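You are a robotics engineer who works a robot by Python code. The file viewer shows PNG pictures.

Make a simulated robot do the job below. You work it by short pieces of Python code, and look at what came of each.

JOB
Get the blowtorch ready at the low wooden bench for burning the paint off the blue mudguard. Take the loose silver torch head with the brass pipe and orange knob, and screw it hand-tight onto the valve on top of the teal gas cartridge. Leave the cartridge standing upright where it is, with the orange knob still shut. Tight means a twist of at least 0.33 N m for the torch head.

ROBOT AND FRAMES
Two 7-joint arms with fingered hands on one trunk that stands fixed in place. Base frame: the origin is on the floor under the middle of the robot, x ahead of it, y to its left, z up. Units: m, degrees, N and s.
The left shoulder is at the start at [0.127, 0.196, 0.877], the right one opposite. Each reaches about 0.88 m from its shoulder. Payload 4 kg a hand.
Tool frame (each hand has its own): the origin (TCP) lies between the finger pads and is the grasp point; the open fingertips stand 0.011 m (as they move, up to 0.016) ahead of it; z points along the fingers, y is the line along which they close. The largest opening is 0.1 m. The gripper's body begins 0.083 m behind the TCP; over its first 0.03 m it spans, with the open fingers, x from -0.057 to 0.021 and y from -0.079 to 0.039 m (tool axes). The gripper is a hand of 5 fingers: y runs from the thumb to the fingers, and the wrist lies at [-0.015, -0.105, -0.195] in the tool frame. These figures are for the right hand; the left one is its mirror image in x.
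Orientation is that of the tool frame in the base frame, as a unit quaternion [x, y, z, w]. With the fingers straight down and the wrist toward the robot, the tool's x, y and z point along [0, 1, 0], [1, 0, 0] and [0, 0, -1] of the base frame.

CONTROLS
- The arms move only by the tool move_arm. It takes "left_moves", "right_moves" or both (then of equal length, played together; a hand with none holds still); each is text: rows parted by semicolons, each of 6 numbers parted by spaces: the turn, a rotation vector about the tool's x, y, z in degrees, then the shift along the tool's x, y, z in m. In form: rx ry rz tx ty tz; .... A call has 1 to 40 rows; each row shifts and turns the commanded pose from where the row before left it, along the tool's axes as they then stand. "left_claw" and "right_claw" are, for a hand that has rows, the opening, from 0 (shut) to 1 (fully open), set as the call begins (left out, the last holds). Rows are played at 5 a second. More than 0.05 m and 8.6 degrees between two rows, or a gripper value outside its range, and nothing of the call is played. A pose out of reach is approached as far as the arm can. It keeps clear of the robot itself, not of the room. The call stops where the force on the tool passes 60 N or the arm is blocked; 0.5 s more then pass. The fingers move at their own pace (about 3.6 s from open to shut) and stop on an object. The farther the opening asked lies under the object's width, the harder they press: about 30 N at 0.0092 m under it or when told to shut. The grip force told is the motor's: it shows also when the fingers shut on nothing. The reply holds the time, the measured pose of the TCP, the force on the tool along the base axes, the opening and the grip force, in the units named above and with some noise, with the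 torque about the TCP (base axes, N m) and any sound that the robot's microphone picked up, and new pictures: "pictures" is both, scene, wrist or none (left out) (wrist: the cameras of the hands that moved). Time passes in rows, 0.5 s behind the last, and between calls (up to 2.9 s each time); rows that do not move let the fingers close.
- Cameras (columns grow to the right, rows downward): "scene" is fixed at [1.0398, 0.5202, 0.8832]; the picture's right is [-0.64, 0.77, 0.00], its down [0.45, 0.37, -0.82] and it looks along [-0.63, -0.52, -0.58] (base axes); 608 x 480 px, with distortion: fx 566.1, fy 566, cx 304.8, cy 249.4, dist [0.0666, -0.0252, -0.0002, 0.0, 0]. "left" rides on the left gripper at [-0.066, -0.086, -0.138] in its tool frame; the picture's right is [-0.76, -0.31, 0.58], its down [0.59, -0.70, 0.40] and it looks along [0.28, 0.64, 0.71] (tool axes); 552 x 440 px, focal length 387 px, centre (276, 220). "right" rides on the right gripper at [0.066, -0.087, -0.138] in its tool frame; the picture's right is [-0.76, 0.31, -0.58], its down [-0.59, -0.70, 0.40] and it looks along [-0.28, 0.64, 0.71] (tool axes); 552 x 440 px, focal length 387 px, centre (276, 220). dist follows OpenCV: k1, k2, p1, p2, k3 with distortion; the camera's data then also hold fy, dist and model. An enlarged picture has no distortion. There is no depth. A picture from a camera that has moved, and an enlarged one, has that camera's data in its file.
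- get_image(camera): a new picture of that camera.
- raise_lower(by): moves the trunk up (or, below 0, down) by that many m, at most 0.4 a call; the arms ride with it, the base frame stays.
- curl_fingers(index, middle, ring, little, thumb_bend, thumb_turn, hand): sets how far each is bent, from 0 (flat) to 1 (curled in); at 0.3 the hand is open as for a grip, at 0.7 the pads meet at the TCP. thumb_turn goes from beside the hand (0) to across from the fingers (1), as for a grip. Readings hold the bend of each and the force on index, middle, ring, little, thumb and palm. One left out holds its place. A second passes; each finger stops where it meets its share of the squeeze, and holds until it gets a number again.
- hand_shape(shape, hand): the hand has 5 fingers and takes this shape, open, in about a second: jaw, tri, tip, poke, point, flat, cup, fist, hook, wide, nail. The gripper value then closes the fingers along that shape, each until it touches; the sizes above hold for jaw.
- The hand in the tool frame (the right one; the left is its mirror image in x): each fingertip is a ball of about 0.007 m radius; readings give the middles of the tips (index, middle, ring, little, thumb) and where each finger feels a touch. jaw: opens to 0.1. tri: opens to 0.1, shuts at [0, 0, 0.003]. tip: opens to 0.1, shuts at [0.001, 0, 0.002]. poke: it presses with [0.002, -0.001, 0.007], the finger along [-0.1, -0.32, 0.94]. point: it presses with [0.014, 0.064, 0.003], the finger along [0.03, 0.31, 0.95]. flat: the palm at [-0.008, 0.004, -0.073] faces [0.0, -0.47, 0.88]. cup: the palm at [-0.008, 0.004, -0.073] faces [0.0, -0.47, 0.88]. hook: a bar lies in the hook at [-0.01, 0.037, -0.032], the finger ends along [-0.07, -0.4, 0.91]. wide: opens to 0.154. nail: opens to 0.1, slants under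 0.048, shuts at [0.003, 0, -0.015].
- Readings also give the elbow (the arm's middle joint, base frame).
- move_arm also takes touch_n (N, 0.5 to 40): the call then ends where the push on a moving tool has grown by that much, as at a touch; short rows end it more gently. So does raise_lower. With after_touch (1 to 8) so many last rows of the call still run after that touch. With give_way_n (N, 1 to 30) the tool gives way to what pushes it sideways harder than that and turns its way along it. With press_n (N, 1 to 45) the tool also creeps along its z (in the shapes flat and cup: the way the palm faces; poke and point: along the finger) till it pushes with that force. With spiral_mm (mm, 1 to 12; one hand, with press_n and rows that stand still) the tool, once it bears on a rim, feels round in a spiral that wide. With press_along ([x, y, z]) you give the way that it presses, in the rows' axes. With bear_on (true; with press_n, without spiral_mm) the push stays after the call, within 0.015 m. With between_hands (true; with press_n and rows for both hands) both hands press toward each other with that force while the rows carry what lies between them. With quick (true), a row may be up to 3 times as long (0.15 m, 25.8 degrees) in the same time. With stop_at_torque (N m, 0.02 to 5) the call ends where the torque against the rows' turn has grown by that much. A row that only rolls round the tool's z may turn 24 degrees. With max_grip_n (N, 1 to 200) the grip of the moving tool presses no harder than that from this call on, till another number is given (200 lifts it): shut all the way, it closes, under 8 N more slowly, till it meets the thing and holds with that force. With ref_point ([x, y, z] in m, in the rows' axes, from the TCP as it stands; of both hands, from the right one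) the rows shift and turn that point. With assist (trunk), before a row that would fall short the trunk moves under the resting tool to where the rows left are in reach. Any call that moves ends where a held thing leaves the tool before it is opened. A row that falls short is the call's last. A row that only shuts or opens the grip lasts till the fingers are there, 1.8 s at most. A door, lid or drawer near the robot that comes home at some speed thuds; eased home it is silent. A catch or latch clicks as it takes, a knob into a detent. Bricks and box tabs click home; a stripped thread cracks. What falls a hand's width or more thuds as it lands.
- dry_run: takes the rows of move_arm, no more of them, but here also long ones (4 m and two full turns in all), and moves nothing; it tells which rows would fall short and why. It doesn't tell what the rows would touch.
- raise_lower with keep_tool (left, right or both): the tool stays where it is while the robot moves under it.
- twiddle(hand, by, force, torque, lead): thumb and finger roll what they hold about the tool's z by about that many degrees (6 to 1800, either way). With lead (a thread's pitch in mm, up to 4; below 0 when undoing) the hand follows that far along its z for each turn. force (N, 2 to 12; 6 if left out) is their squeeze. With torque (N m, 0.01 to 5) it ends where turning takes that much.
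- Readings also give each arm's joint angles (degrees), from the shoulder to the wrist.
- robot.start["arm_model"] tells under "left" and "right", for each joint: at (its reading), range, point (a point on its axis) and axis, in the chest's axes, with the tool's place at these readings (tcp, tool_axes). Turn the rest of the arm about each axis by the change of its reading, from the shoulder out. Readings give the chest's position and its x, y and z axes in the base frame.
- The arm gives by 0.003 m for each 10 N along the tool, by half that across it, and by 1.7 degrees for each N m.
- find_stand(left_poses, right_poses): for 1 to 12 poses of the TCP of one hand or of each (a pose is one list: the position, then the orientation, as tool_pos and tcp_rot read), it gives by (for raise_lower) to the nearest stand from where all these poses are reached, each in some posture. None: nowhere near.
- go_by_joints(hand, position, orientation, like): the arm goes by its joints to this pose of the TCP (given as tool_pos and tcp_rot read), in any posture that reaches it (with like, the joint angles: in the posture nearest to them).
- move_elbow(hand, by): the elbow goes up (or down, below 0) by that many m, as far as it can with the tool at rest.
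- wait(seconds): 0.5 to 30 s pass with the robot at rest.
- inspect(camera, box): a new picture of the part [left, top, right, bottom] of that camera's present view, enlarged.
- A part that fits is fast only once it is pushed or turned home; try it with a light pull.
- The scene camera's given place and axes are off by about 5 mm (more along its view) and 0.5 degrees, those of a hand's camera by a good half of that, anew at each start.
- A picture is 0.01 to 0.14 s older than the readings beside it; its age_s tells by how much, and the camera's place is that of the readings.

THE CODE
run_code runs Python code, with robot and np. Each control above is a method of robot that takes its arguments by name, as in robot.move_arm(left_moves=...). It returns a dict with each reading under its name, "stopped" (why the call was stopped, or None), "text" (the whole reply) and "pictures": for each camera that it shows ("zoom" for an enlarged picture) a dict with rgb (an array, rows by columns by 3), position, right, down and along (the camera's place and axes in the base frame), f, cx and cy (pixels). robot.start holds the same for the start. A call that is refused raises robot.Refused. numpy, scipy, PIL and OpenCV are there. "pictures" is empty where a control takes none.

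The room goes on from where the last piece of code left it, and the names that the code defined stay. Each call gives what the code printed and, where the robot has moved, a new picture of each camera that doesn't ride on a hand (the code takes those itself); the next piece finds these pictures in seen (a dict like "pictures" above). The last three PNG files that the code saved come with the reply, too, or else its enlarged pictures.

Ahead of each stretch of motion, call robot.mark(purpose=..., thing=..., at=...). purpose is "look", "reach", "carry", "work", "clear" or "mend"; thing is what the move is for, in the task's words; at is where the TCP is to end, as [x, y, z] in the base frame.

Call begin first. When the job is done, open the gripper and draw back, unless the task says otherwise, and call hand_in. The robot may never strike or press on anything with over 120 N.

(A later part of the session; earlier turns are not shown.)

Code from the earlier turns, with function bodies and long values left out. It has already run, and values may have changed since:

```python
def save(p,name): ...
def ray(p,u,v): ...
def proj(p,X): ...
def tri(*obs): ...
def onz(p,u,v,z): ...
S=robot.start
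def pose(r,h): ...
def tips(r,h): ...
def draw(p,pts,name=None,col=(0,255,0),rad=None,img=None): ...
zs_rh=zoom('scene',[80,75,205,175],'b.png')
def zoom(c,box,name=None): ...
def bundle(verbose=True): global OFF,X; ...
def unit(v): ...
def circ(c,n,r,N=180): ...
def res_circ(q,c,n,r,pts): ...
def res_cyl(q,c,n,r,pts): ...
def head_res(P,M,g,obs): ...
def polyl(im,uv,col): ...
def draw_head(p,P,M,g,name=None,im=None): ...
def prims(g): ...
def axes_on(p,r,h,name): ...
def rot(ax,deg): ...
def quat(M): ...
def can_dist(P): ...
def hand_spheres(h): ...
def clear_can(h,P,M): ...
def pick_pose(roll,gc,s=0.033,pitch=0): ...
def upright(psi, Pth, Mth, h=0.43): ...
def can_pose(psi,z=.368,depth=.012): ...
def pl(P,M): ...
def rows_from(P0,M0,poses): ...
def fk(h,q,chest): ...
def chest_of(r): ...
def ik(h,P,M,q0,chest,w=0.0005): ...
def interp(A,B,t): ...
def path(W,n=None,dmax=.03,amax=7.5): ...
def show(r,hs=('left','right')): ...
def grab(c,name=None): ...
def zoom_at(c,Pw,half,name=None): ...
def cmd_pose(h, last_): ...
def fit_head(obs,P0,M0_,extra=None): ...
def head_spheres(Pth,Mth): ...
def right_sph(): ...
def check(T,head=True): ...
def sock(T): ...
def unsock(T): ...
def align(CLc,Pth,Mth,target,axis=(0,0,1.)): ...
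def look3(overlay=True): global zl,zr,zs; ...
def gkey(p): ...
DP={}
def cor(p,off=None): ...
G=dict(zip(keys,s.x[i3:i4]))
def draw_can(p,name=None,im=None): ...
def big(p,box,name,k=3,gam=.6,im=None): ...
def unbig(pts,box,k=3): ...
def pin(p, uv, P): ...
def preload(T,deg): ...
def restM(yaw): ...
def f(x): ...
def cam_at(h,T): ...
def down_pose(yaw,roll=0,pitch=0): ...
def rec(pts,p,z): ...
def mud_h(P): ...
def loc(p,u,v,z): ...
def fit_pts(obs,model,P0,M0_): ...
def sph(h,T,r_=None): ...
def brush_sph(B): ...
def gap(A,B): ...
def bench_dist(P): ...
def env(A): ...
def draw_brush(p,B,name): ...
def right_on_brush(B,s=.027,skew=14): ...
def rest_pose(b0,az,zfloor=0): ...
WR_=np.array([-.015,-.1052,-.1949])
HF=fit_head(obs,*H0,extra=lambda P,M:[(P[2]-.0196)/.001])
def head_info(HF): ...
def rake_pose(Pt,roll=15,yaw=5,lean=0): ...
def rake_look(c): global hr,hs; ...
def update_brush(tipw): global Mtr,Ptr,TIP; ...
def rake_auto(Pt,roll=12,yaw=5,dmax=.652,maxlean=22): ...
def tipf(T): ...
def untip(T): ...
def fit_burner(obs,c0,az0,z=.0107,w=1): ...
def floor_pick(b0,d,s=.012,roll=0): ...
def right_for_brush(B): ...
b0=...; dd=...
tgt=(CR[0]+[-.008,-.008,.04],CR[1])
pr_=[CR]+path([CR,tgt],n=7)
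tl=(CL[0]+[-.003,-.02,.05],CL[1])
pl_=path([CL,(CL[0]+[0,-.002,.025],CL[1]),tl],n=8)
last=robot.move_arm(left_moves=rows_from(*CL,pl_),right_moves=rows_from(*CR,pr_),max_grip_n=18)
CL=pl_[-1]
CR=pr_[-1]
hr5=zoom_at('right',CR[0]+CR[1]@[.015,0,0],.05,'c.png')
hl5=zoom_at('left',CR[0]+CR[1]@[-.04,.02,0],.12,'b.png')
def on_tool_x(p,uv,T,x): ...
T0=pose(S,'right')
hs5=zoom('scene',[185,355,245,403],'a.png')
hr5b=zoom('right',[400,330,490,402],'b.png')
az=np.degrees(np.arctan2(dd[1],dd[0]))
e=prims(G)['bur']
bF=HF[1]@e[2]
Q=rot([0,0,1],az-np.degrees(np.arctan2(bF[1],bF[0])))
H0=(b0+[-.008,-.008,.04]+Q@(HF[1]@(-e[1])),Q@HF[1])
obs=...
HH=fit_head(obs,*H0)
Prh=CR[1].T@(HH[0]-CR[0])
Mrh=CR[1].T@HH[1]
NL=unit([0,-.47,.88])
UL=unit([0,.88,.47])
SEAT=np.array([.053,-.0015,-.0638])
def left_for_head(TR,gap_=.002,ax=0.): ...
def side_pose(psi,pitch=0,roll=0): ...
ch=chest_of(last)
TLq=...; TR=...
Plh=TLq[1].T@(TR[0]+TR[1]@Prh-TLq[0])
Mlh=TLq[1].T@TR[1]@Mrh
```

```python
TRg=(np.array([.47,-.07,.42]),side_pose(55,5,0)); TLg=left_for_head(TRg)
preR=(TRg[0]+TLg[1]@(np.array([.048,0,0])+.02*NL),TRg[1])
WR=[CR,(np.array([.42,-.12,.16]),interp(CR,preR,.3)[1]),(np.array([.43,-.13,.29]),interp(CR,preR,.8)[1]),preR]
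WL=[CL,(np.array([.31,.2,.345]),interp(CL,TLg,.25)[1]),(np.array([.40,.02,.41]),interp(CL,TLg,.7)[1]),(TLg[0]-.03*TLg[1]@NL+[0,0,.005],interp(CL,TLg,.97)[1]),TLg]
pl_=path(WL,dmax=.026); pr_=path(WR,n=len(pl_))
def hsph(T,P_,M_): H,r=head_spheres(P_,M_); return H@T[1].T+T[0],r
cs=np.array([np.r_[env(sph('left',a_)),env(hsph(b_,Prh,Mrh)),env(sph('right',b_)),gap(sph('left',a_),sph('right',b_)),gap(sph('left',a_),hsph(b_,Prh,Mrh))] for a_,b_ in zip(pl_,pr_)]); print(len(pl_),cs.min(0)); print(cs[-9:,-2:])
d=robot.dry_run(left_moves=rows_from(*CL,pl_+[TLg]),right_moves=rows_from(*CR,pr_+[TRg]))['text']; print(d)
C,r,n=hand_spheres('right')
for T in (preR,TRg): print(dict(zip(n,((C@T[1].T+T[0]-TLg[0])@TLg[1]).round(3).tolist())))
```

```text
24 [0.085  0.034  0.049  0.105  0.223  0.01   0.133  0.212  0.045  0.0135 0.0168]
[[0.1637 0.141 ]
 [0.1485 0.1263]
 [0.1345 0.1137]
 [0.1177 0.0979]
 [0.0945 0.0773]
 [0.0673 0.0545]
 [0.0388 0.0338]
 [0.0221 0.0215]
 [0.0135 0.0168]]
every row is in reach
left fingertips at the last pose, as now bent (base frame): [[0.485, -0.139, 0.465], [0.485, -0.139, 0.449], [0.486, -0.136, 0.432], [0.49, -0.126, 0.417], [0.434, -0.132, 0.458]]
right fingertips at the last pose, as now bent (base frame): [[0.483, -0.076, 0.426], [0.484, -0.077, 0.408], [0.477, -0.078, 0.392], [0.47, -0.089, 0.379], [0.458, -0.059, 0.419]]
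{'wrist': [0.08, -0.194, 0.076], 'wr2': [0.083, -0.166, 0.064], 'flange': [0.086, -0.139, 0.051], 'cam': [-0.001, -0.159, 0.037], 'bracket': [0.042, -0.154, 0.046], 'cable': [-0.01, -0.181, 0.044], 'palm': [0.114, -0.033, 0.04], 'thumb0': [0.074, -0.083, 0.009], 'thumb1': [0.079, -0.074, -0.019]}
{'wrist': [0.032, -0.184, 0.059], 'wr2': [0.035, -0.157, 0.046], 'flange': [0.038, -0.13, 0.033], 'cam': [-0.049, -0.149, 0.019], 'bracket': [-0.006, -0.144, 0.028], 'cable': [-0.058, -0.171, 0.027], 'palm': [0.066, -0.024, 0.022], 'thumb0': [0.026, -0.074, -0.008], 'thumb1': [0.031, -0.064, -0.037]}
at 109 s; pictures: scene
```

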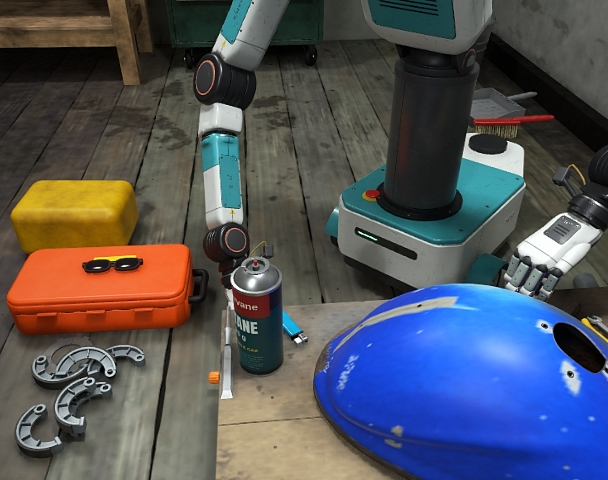

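```python
robot.mark(purpose='mend',thing='silver torch head',at=[float(v) for v in preR[0]])
last=robot.move_arm(left_moves=rows_from(*CL,pl_),right_moves=rows_from(*CR,pr_),left_claw=.8); show(last); CL=pl_[-1]; CR=pr_[-1]; print(CL[0],CR[0])
assert last['stopped'] is None
grab('left','a.png'); grab('right','b.png'); hs6=zoom_at('scene',CR[0]+[0,0,-.02],.11); draw_head(hs6,CR[0]+CR[1]@Prh,CR[1]@Mrh,G,'c.png')
```

```text
t 114.4 stopped None {"left joints allow a turn about the tool's z of": [360.0, -160.0], "right joints allow a turn about the tool's z of": [220.0, -360.0], 'trunk travel left (down, up)': [0.0, 0.747], 'chest position': [0.143, -0.0017, 0.8026]}
{'tool_pos': [0.4619, -0.1332, 0.4581], 'tcp_rot': [0.53, 0.454, -0.529, 0.484], 'force': [0.0, -1.3, 0.4], 'torque': [0.0, 0.01, 0.01], 'opening': 0.0805, 'grip_force': 0.0, 'shape': 'jaw', 'bend': [0.38, 0.38, 0.38, 0.38, 0.38, 0.99], 'finger forces': [0.0, 0.1, 0.0, 0.0, 0.0, 0.0], 'fingertips': [[-0.0056, 0.0482, 0.0035], [0.011, 0.0473, 0.0042], [0.0289, 0.0486, 0.0006], [0.0432, 0.046, -0.0173], [-0.0001, -0.048, 0.0032]], 'joint angles': [41.7, 31.7, -67.3, 107.7, 59.6, 10.9, 54.6], 'elbow': [0.2438, 0.3534, 0.498]}
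{'tool_pos': [0.4622, -0.0888, 0.373], 'tcp_rot': [0.656, 0.341, 0.598, -0.31], 'force': [-0.5, -0.8, -0.4], 'torque': [0.0, -0.01, -0.01], 'opening': 0.0122, 'grip_force': 18.1, 'shape': 'jaw', 'bend': [0.65, 0.65, 0.69, 0.69, 0.62, 1.0], 'finger forces': [10.8, 5.8, 0.0, 0.0, 16.5, 0.0], 'fingertips': [[0.0052, 0.013, 0.0034], [-0.0113, 0.0129, 0.0044], [-0.028, 0.0086, 0.0012], [-0.0423, 0.0097, -0.0102], [0.0003, -0.0175, 0.0028]], 'touch': [[0.0062, 0.0093, 0.0018], [-0.0109, 0.0089, 0.0027], None, None, [0.0001, -0.0124, 0.0022]], 'joint angles': [-8.6, 12.0, -10.7, 109.8, -9.5, 14.6, 98.8], 'elbow': [-0.0176, -0.2627, 0.5046]}
[ 0.4605 -0.1321  0.4587] [ 0.46   -0.0881  0.3723]
at 114 s; pictures: scene, a.png, b.png, c.png
```

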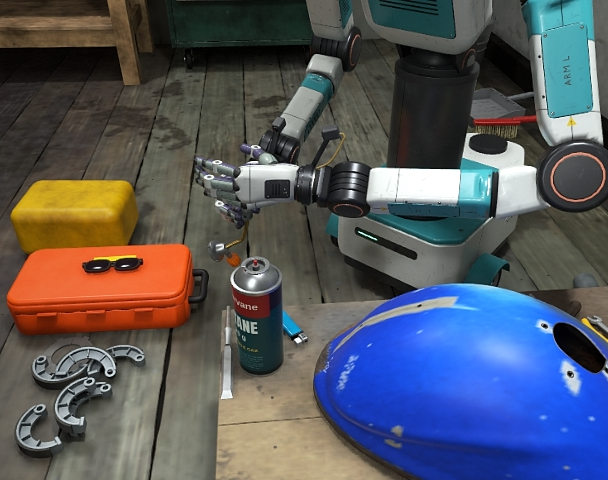

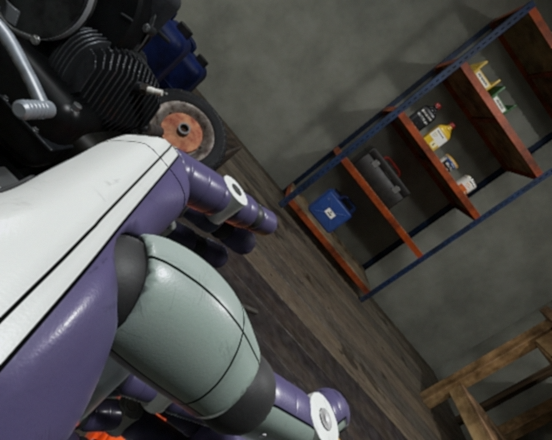

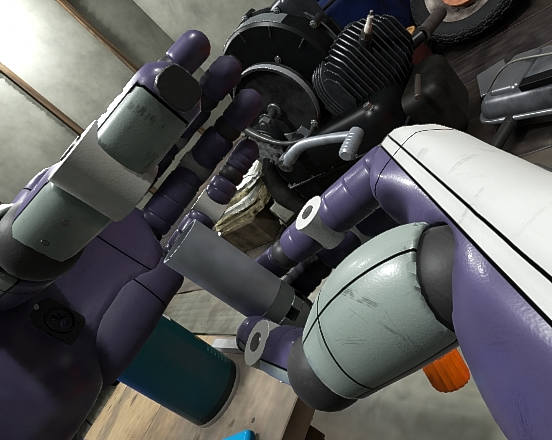

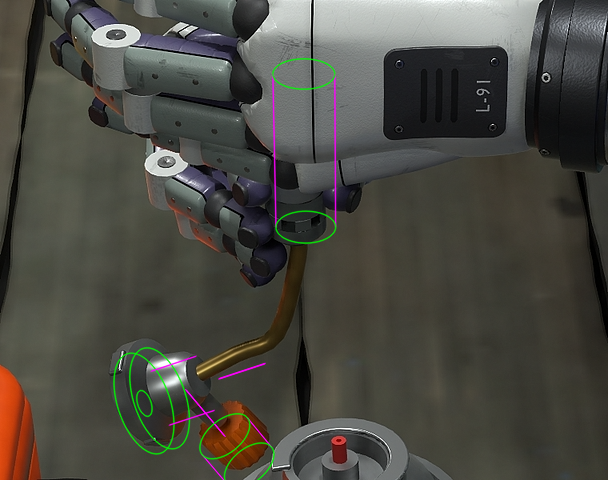

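```python
robot.mark(purpose='mend',thing='silver torch head',at=[float(v) for v in CL[0]])
last=robot.curl_fingers(hand='left',index=.86,middle=.86,ring=.2,little=.2,thumb_bend=.3,thumb_turn=0.15); show(last)
def palm_coords(Pt): Pt=np.atleast_2d(Pt)-[0,.004,-.073]; return np.c_[Pt[:,0],Pt@UL,Pt@NL]
print(palm_coords(last['left_fingertips']))
hl7=grab('left','a.png'); hr7=grab('right','b.png'); hr7z=zoom('right',[90,130,330,350],'c.png')
```

```text
t 115.7 stopped None {'trunk travel left (down, up)': [0.0, 0.747], 'chest position': [0.1435, -0.0015, 0.8026]}
{'tool_pos': [0.4628, -0.1333, 0.4583], 'tcp_rot': [0.529, 0.454, -0.528, 0.484], 'force': [-0.4, 1.1, 0.0], 'mean force': [0.18, -0.14, -0.06], 'torque': [0.01, 0.0, 0.03], 'opening': 0.0606, 'grip_force': 0.0, 'shape': 'fingers', 'bend': [0.69, 0.7, 0.23, 0.21, 0.28, 0.77], 'finger forces': [0.0, 0.0, 0.1, 0.0, 0.0, 0.0], 'fingertips': [[-0.0076, 0.0105, 0.0028], [0.0107, 0.0123, -0.002], [0.0288, 0.0681, -0.0045], [0.0464, 0.0598, -0.0255], [-0.0352, -0.06, -0.0009]], 'joint angles': [41.8, 31.7, -67.4, 107.6, 59.6, 11.0, 54.6], 'elbow': [0.2438, 0.3549, 0.4969]}
{'tool_pos': [0.4631, -0.0891, 0.3726], 'tcp_rot': [0.655, 0.342, 0.598, -0.312], 'force': [0.3, -1.4, -0.9], 'mean force': [-0.02, 0.2, -0.8], 'torque': [0.01, 0.04, 0.02], 'opening': 0.0122, 'grip_force': 18.1, 'shape': 'jaw', 'bend': [0.65, 0.65, 0.69, 0.69, 0.62, 1.0], 'finger forces': [10.8, 5.8, 0.1, 0.1, 16.4, 0.0], 'fingertips': [[0.0052, 0.013, 0.0034], [-0.0113, 0.0129, 0.0044], [-0.028, 0.0086, 0.0012], [-0.0423, 0.0097, -0.0102], [0.0003, -0.0175, 0.0028]], 'touch': [[0.0063, 0.0095, 0.0017], [-0.0115, 0.0092, 0.0029], None, None, [0.0004, -0.0125, 0.0023]], 'joint angles': [-8.5, 11.9, -10.7, 109.6, -9.5, 14.8, 98.8], 'elbow': [-0.0175, -0.2595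, 0.5048]}
[[-0.0076  0.0414  0.0638]
 [ 0.0107  0.0408  0.0587]
 [ 0.0288  0.0888  0.0302]
 [ 0.0464  0.0716  0.0156]
 [-0.0352 -0.0225  0.0937]]
at 116 s; pictures: scene, a.png, b.png, c.png
```

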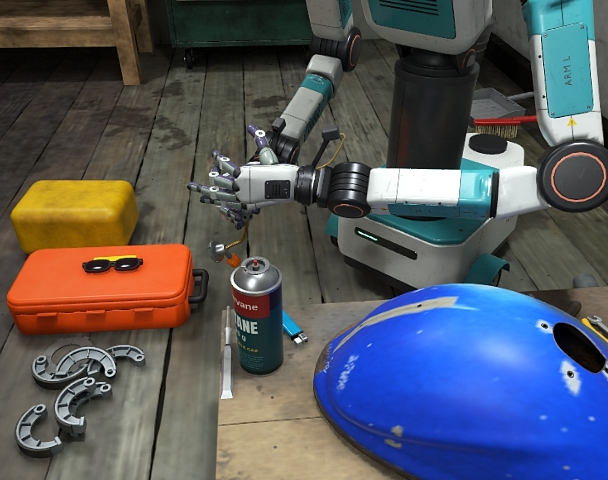

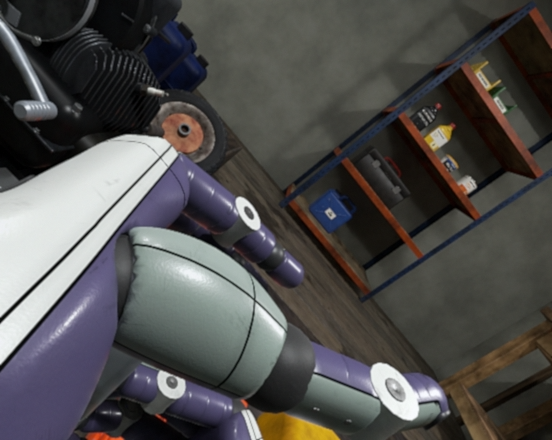

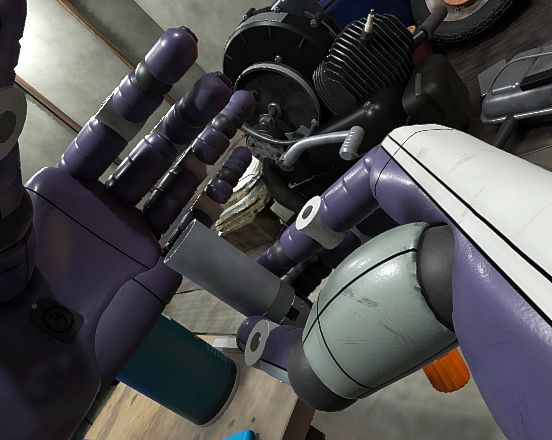

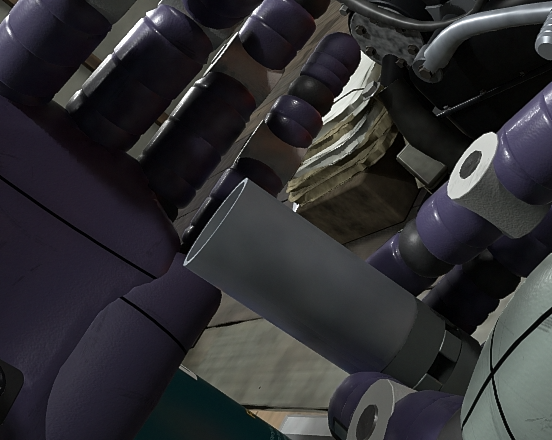

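```python
def tips_now(h):
    T=CL if h=='left' else CR
    Y=np.array(robot.dry_run(**{h+'_moves':'0 0 0 0 0 0'})[h+' fingertips at the last pose, as now bent (base frame)']); return (Y-T[0])@T[1]
CL=cmd_pose('left',last); CR=cmd_pose('right',last)
t_=tips_now('left'); print(t_,palm_coords(t_))
hl7=grab('left','a.png'); hr7=grab('right','b.png'); hs7=zoom_at('scene',CL[0]+CL[1]@[.02,0,-.05],.08,'c.png')
```

```text
left rms 0.00023 dP [-0.0024  0.0013  0.0003] dR [-0.2342  0.0121  0.1387]
right rms 0.00027 dP [-0.0024 -0.0002 -0.0001] dR [ 0.161  -0.0695 -0.1233]
[[-0.007   0.0102  0.0031]
 [ 0.0109  0.0122 -0.0018]
 [ 0.0287  0.0677 -0.0049]
 [ 0.0458  0.0598 -0.0247]
 [-0.0345 -0.0599 -0.0009]] [[-0.007   0.0413  0.0642]
 [ 0.0109  0.0407  0.059 ]
 [ 0.0287  0.0883  0.0301]
 [ 0.0458  0.072   0.0163]
 [-0.0345 -0.0224  0.0938]]
at 116 s; pictures: scene, a.png, b.png, c.png
```

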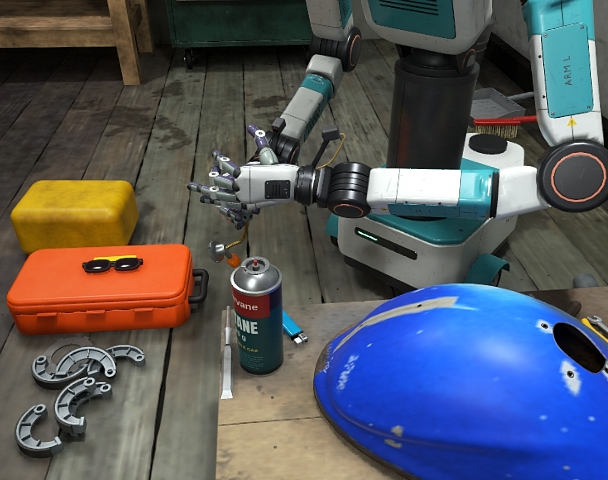

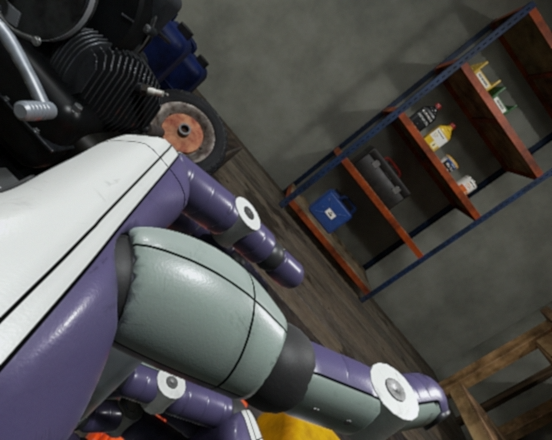

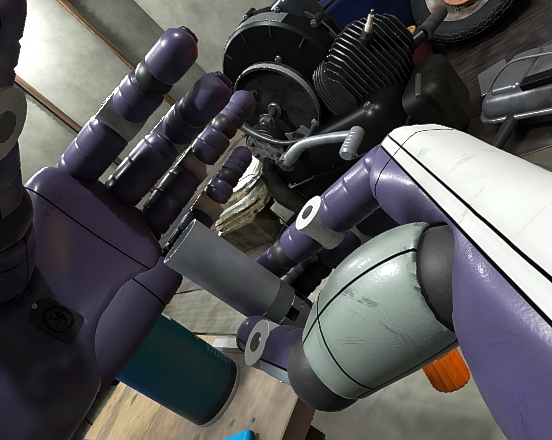

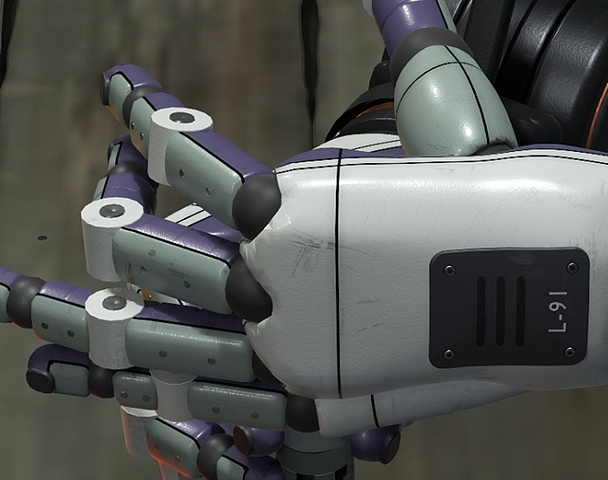

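```python
last=robot.curl_fingers(hand='left',index=.88,middle=.88,ring=.2,little=.2,thumb_bend=.3,thumb_turn=0.7); show(last,['left'])
print(palm_coords(last['left_fingertips']))
hl7=grab('left','a.png'); hr7=grab('right','b.png'); hs7=zoom_at('scene',CL[0]+CL[1]@[.02,0,-.05],.08,'c.png')
```

```text
t 117.1 stopped None {'trunk travel left (down, up)': [0.0, 0.747], 'chest position': [0.1428, -0.0012, 0.8026]}
{'tool_pos': [0.4611, -0.1319, 0.4595], 'tcp_rot': [0.529, 0.454, -0.528, 0.484], 'force': [0.7, -0.1, 0.5], 'mean force': [0.06, -0.12, 0.23], 'torque': [0.01, -0.01, -0.02], 'opening': 0.0507, 'grip_force': 0.0, 'shape': 'fingers', 'bend': [0.79, 0.88, 0.2, 0.2, 0.3, 0.71], 'finger forces': [0.0, 0.0, 0.0, 0.0, 0.1, 0.0], 'fingertips': [[-0.005, -0.0071, -0.0064], [0.01, -0.0156, -0.0226], [0.0288, 0.0716, -0.007], [0.0464, 0.0598, -0.0255], [-0.0452, -0.0591, -0.0043]], 'joint angles': [41.8, 31.6, -67.4, 107.6, 59.5, 10.9, 54.6], 'elbow': [0.2428, 0.3528, 0.4977]}
[[-0.005   0.0216  0.064 ]
 [ 0.01    0.0065  0.0537]
 [ 0.0288  0.0907  0.0264]
 [ 0.0464  0.0716  0.0156]
 [-0.0452 -0.0233  0.0903]]
at 117 s; pictures: scene, a.png, b.png, c.png
```

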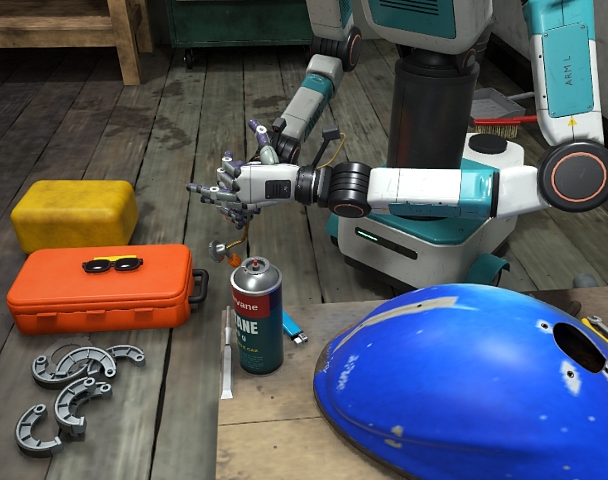

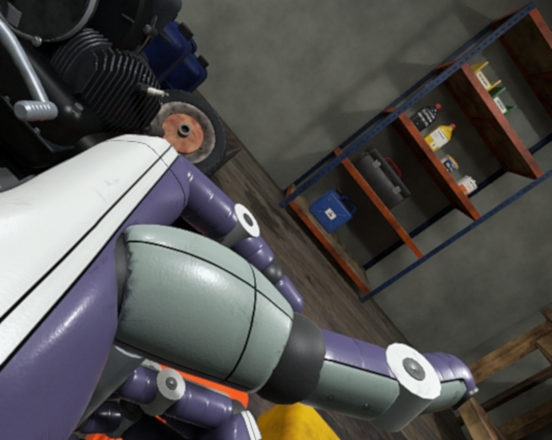

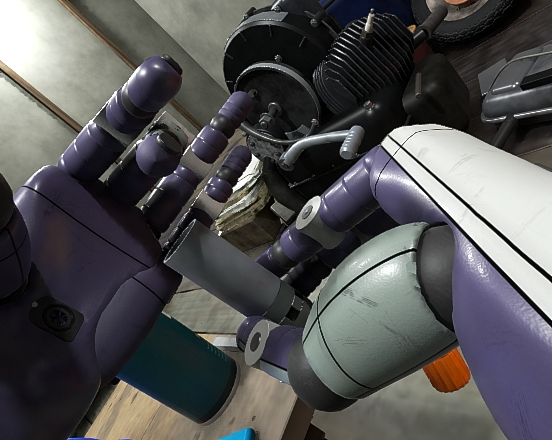

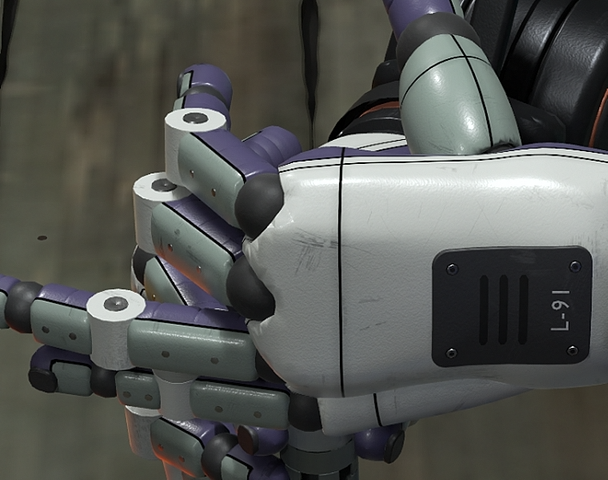

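```python
last=robot.curl_fingers(hand='left',index=1.0,middle=1.0); show(last,['left'])
print(palm_coords(last['left_fingertips']))
hl7=grab('left','a.png'); hr7=grab('right','b.png'); hs7=zoom_at('scene',CL[0]+CL[1]@[.02,0,-.05],.08,'c.png')
```

```text
t 118.4 stopped None {'trunk travel left (down, up)': [0.0, 0.747], 'chest position': [0.1435, -0.0014, 0.8026]}
{'tool_pos': [0.4632, -0.1341, 0.4578], 'tcp_rot': [0.529, 0.454, -0.529, 0.484], 'force': [-0.7, 0.2, 0.0], 'mean force': [-0.03, -0.01, 0.18], 'torque': [-0.02, 0.02, -0.02], 'opening': 0.0477, 'grip_force': 0.0, 'shape': 'fingers', 'bend': [0.84, 0.98, 0.2, 0.2, 0.3, 0.72], 'finger forces': [0.0, 0.0, 0.0, 0.0, 0.1, 0.1], 'fingertips': [[-0.0043, -0.0125, -0.0146], [0.01, -0.0199, -0.0415], [0.0288, 0.0716, -0.007], [0.0464, 0.0598, -0.0255], [-0.0452, -0.0591, -0.0043]], 'joint angles': [42.0, 31.5, -67.6, 107.5, 59.5, 10.9, 54.7], 'elbow': [0.2445, 0.3502, 0.4978]}
[[-0.0043  0.013   0.0593]
 [ 0.01   -0.0062  0.039 ]
 [ 0.0288  0.0907  0.0264]
 [ 0.0464  0.0716  0.0156]
 [-0.0452 -0.0233  0.0903]]
at 118 s; pictures: scene, a.png, b.png, c.png
```

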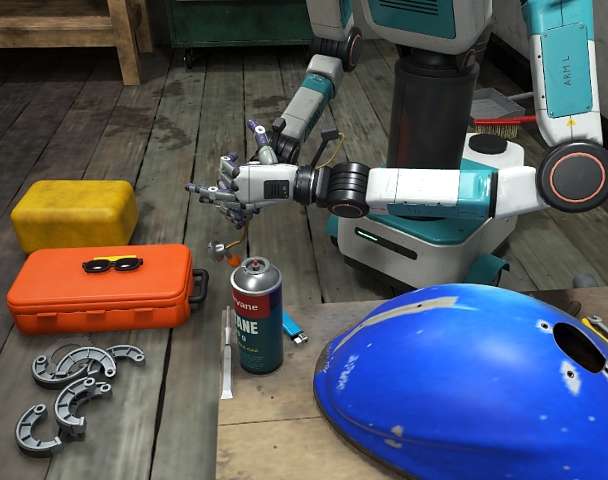

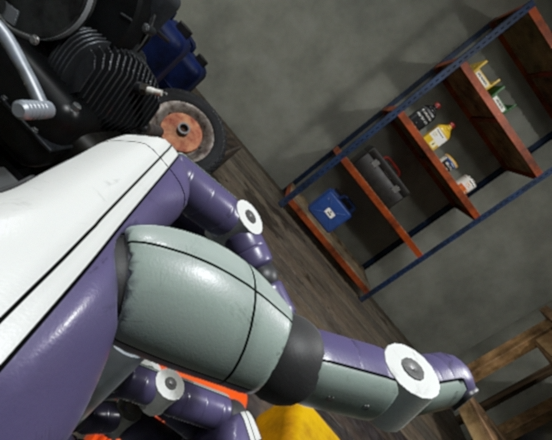

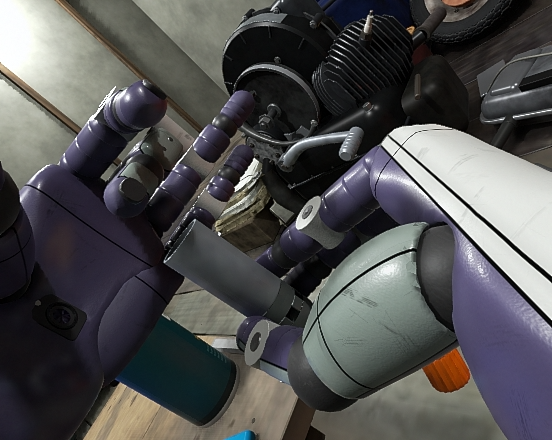

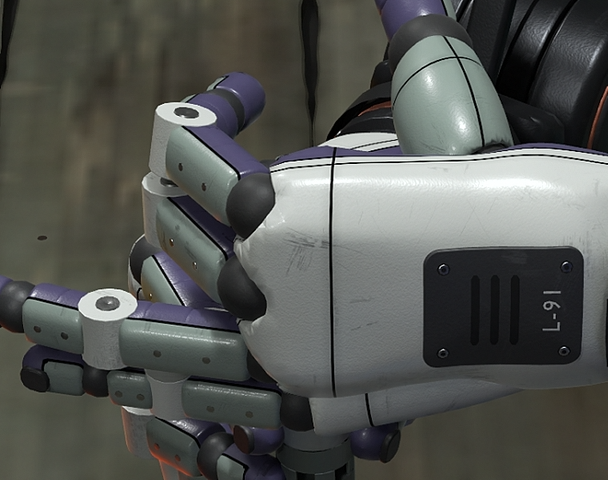

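```python
last=robot.hand_shape(shape='hook',hand='left'); show(last)
print(palm_coords(last['left_fingertips']))
hl7=grab('left','a.png'); hr7=grab('right','b.png'); hs7=zoom_at('scene',CL[0]+CL[1]@[.02,0,-.05],.08,'c.png')
```

```text
t 120.0 stopped None {'trunk travel left (down, up)': [0.0, 0.747], 'chest position': [0.1431, -0.0016, 0.8026]}
{'tool_pos': [0.4622, -0.1344, 0.458], 'tcp_rot': [0.53, 0.453, -0.529, 0.484], 'force': [-0.1, 0.1, 0.1], 'torque': [0.01, 0.01, 0.03], 'opening': 0.0399, 'grip_force': 0.1, 'shape': 'hook', 'bend': [0.47, 0.4, 0.42, 0.54, 0.7, 0.15], 'finger forces': [0.0, 0.0, 0.0, 0.0, 0.0, 0.1], 'fingertips': [[-0.0084, 0.0415, -0.0094], [0.0098, 0.0468, -0.0029], [0.0287, 0.0437, -0.0067], [0.0482, 0.0328, -0.0213], [-0.0489, 0.0482, -0.0387]], 'joint angles': [42.0, 31.5, -67.6, 107.5, 59.5, 10.9, 54.7], 'elbow': [0.2445, 0.3502, 0.4978]}
{'tool_pos': [0.4613, -0.0895, 0.3728], 'tcp_rot': [0.656, 0.34, 0.598, -0.31], 'force': [0.4, 0.4, -1.1], 'torque': [0.02, -0.01, -0.05], 'opening': 0.0122, 'grip_force': 18.0, 'shape': 'jaw', 'bend': [0.65, 0.65, 0.69, 0.69, 0.62, 1.0], 'finger forces': [10.8, 5.7, 0.0, 0.0, 16.4, 0.0], 'fingertips': [[0.0052, 0.013, 0.0034], [-0.0113, 0.0129, 0.0044], [-0.028, 0.0086, 0.0012], [-0.0423, 0.0097, -0.0102], [0.0003, -0.0175, 0.0028]], 'touch': [[0.0061, 0.0086, 0.0018], [-0.0119, 0.0093, 0.0026], None, None, [0.0016, -0.0114, 0.0029]], 'joint angles': [-8.6, 11.8, -10.6, 109.7, -9.5, 14.7, 98.7], 'elbow': [-0.0211, -0.2604, 0.5081]}
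[[-0.0084  0.063   0.0384]
 [ 0.0098  0.0708  0.0417]
 [ 0.0287  0.0663  0.0398]
 [ 0.0482  0.0498  0.032 ]
 [-0.0489  0.0551  0.0094]]
at 120 s; pictures: scene, a.png, b.png, c.png
```

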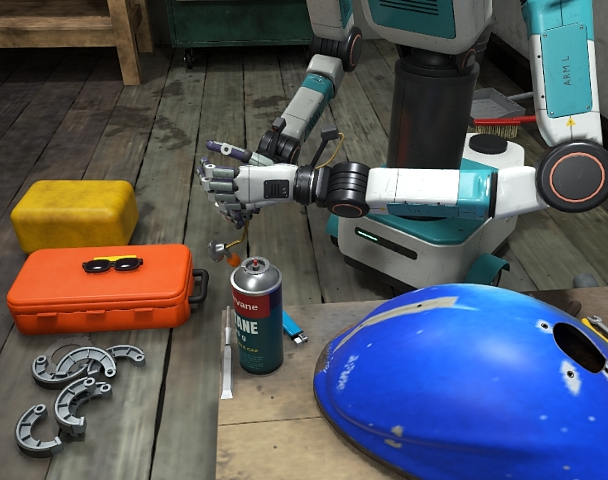

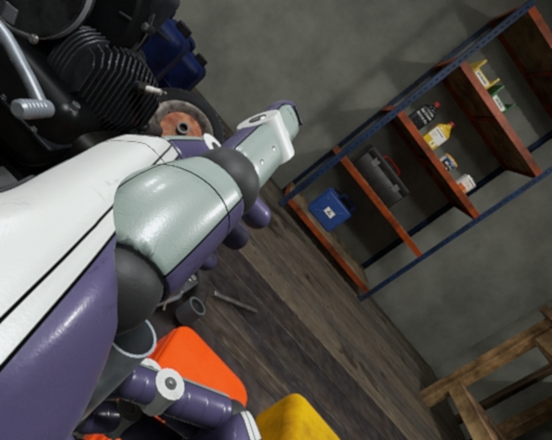

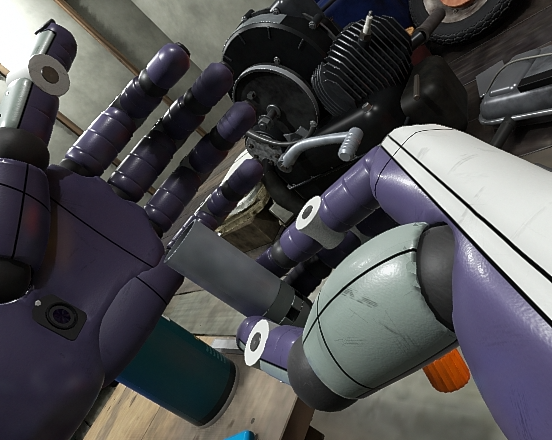

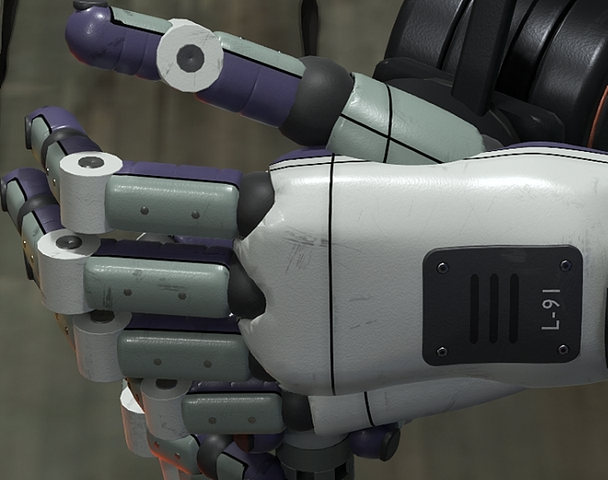

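```python
hr8=zoom('right',[130,30,400,345]); hs8=zoom_at('scene',CR[0]+CR[1]@[-.06,.035,0],.06); hl8=zoom('left',[80,300,255,440])
HH=(CR[0]+CR[1]@Prh,CR[1]@Mrh)
im=draw_head(hr8,*HH,G); draw(cor(hr8),np.array(last['left_fingertips'])@CL[1].T+CL[0],'a.png',rad=.007,img=im,col=(255,255,0))
save(hs8,'b.png'); draw_head(hl8,*HH,G,'c.png')
print(CR[0]+CR[1]@[.0664,-.0868,-.138]-hr8['position'],CL[0]+CL[1]@[-.0667,-.0862,-.1384]-hl8['position'])
```

```text
[-0.0012 -0.0004 -0.0001] [-0.003   0.0032  0.0002]
at 120 s; pictures: a.png, b.png, c.png
```

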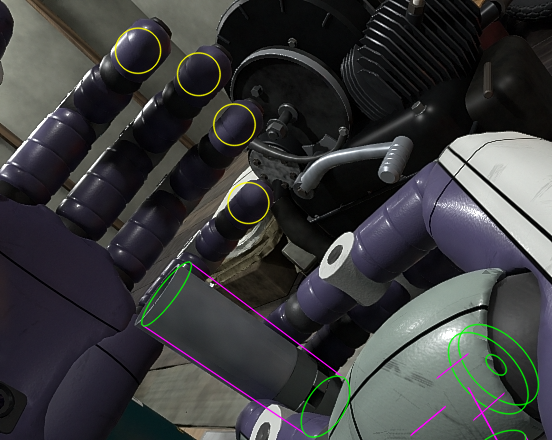

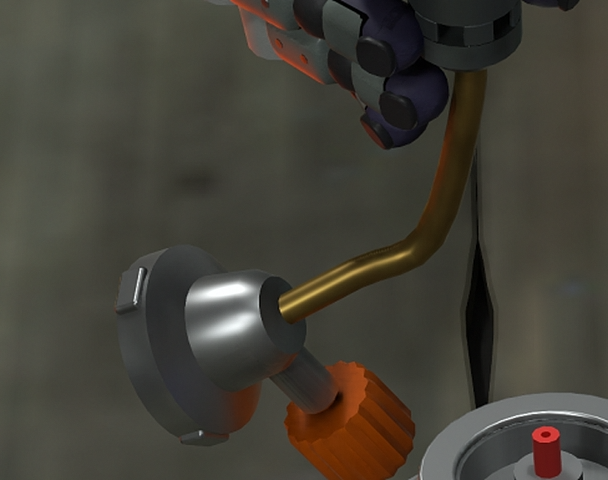

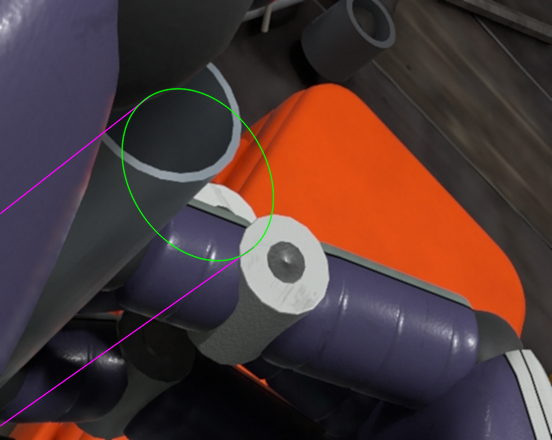

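```python
CAMOFF={'left':np.array([-.0667,-.0862,-.1384]),'right':np.array([.0664,-.0868,-.138])}
def fixcam(p):
    T=CL if p['cam']=='left' else CR; DP[gkey(p)]=T[0]+T[1]@CAMOFF[p['cam']]-p['position']; return p
hr8z=fixcam(zoom('right',[150,200,330,344],'a.png')); fixcam(hl8); big(hr8z,(0,0,552,440),'a.png',k=2,gam=.7)
```

```text
at 120 s; pictures: a.png
```

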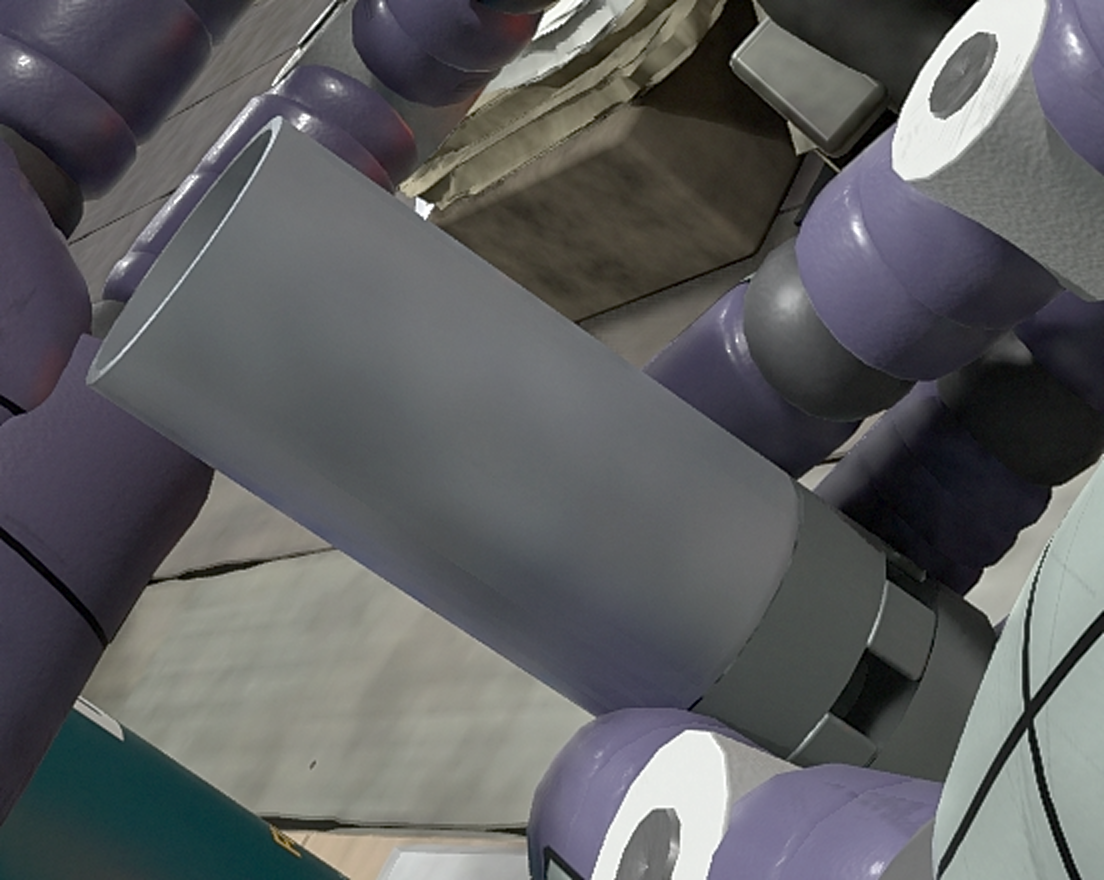

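```python
Z=(0,0)
oR=[(hr8z,'bur',unbig([(300,131),(580,325),(790,476),(110,402),(330,545),(585,710)],Z,2)),(hr8z,'b1',unbig([(278,118),(190,215),(88,381),(150,324),(240,205)],Z,2))]
oL=[(hl8,'b1',[(212,62),(235,95),(241,130),(225,166),(180,181),(135,165),(104,137)]),(hl8,'bur',[(175,217),(60,332)])]
oS=[(hs8,'f1',[(185,245),(155,270),(146,320),(165,385),(205,428),(240,428),(259,395)]),(hs8,'f0',[(119,335),(135,390),(165,432)]),(hs8,'p1',[(284,307)]),(hs8,'stem',[(292,375),(320,398)]),(hs8,'b0',[(521,25),(470,60)])]
HH=fit_head(oR+oL+oS[:-1],*HH); Prh=CR[1].T@(HH[0]-CR[0]); Mrh=CR[1].T@HH[1]; print('in right',Prh+Mrh@e[1],Mrh@e[2],Mrh[:,2])
def in_left(Pw): return palm_coords((np.atleast_2d(Pw)-CL[0])@CL[1])
def ends(HH): return np.array([HH[0]+HH[1]@e[1],HH[0]+HH[1]@(e[1]+G['L']*e[2])])
print(in_left(ends(HH)))
H2=fit_head(oR+oS[:-1],*HH); print('R+S',in_left(ends(H2)),(ends(H2)-CR[0])@CR[1]); H3=fit_head(oL+oS[:-1],*HH); print('L+S',in_left(ends(H3)))
draw_head(hr8z,*HH,G,'a.png');draw_head(hs8,*HH,G,'b.png');draw_head(hl8,*HH,G,'c.png')
```

```text
cost 17.1 33 sd [0.0005 0.0003 0.0002] [0.3894 0.3424 1.2704]
in right [-0.0167 -0.0004 -0.0001] [ 0.9995 -0.0227  0.0201] [ 0.4498 -0.8148  0.3657]
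[[0.1011 0.0018 0.0313]
 [0.0385 0.0032 0.0253]]
cost 12.3 24 sd [0.0006 0.0005 0.0004] [0.48   0.7228 1.195 ]
R+S [[0.1008 0.0019 0.0308]
 [0.0382 0.0033 0.0255]] [[-0.0164 -0.0003  0.0004]
 [ 0.0464 -0.0017  0.001 ]]
cost 10.7 22 sd [0.0011 0.0011 0.001 ] [0.3341 0.5464 1.3591]
L+S [[0.1027 0.0025 0.0328]
 [0.0402 0.0047 0.026 ]]
at 120 s; pictures: a.png, b.png, c.png
```

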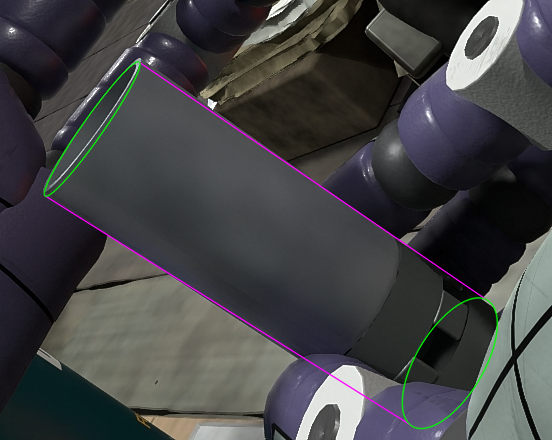

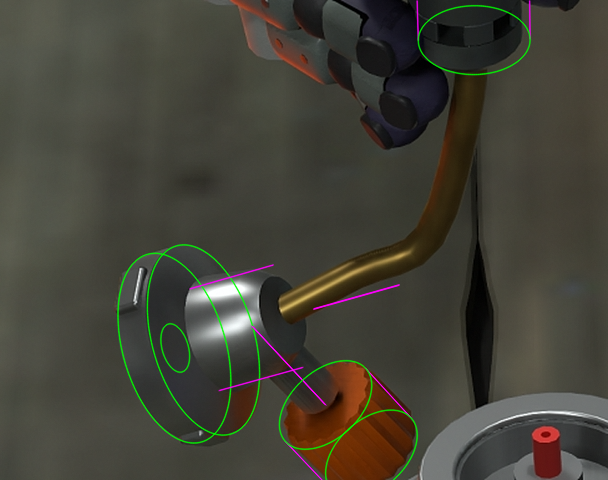

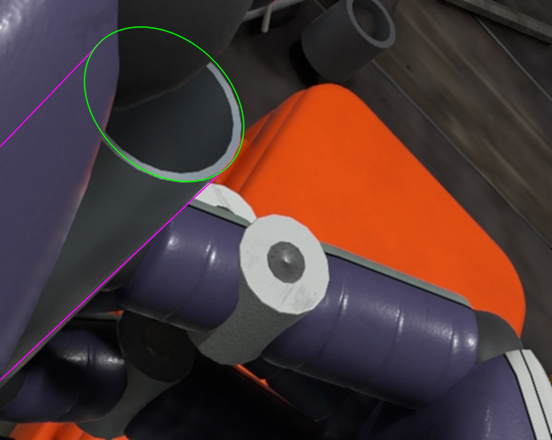

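```python
def right_for_seat(x,u,n,tilt=6):
    b=Mrh@e[2]; p=Prh+Mrh@e[1]; nn=unit(np.array([0,0,-1.])-b*(-b[2])); A=np.stack([-b,np.cross(nn,-b),nn],1)
    Bm=CL[1]@np.stack([[1.,0,0],UL,NL],1)@rot([1,0,0],tilt); M=Bm@A.T
    return CL[0]+CL[1]@(np.array([x,.004,-.073])+u*UL+n*NL)-M@p,M
Tg=right_for_seat(.053,.006,.0145); Tm=right_for_seat(.062,.004,.022)
print(in_left(np.array(last['right_fingertips'])@Tg[1].T+Tg[0]),CL[1].T@Tg[1]@Mrh[:,2],in_left(Tg[0]+Tg[1]@WR_))
pr_=path([CR,Tm,Tg],n=9)
robot.mark(purpose='mend',thing='silver torch head',at=[float(v) for v in Tg[0]])
last=robot.move_arm(right_moves=rows_from(*CR,pr_),touch_n=3); show(last); CR=pr_[-1] if last['stopped'] is None else cmd_pose('right',last)
hl7=fixcam(grab('left','a.png')); hr7=fixcam(grab('right','b.png')); hs7=zoom_at('scene',CL[0]+CL[1]@[.05,0,-.05],.11,'c.png')
```

```text
[[ 0.0314  0.0201  0.0129]
 [ 0.0479  0.0198  0.0116]
 [ 0.0645  0.0148  0.0139]
 [ 0.0791  0.0145  0.0251]
 [ 0.0356 -0.0104  0.0103]] [-0.4754 -0.4663 -0.746 ] [[ 0.0529 -0.1185  0.1974]]
t 122.8 stopped None {"right joints allow a turn about the tool's z of": [220.0, -360.0], 'trunk travel left (down, up)': [0.0, 0.747], 'chest position': [0.1434, -0.0015, 0.8026]}
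{'tool_pos': [0.4621, -0.1328, 0.4578], 'tcp_rot': [0.53, 0.453, -0.528, 0.486], 'force': [0.3, 0.0, 1.0], 'torque': [0.05, -0.04, 0.01], 'opening': 0.0402, 'grip_force': 0.0, 'shape': 'hook', 'bend': [0.48, 0.41, 0.47, 0.58, 0.7, 0.14], 'finger forces': [0.1, 0.0, 0.0, 0.0, 0.0, 0.1], 'fingertips': [[-0.0092, 0.04, -0.0087], [0.0096, 0.045, -0.0031], [0.0284, 0.0394, -0.0076], [0.0462, 0.0285, -0.023], [-0.0502, 0.0483, -0.0386]], 'touch': [None, None, None, [0.0479, 0.0231, -0.0233], None], 'joint angles': [41.8, 31.7, -67.4, 107.6, 59.5, 10.9, 54.6], 'elbow': [0.2433, 0.3511, 0.4966]}
{'tool_pos': [0.4719, -0.0768, 0.4216], 'tcp_rot': [0.637, 0.3, 0.648, -0.291], 'force': [0.2, 0.6, -0.8], 'torque': [0.07, 0.05, -0.01], 'opening': 0.0122, 'grip_force': 17.8, 'shape': 'jaw', 'bend': [0.65, 0.65, 0.69, 0.69, 0.62, 1.0], 'finger forces': [10.8, 5.9, 0.0, 0.0, 16.5, 0.1], 'fingertips': [[0.0052, 0.013, 0.0034], [-0.0113, 0.0129, 0.0044], [-0.028, 0.0086, 0.0012], [-0.0423, 0.0097, -0.0102], [0.0003, -0.0175, 0.0028]], 'touch': [[0.006, 0.0088, 0.0015], [-0.0113, 0.0083, 0.0031], None, None, [-0.0006, -0.0133, 0.0013]], 'joint angles': [-10.2, 4.0, -9.8, 114.9, -9.0, 14.9, 95.3], 'elbow': [-0.0288, -0.2181, 0.5086]}
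at 123 s; pictures: scene, a.png, b.png, c.png
```

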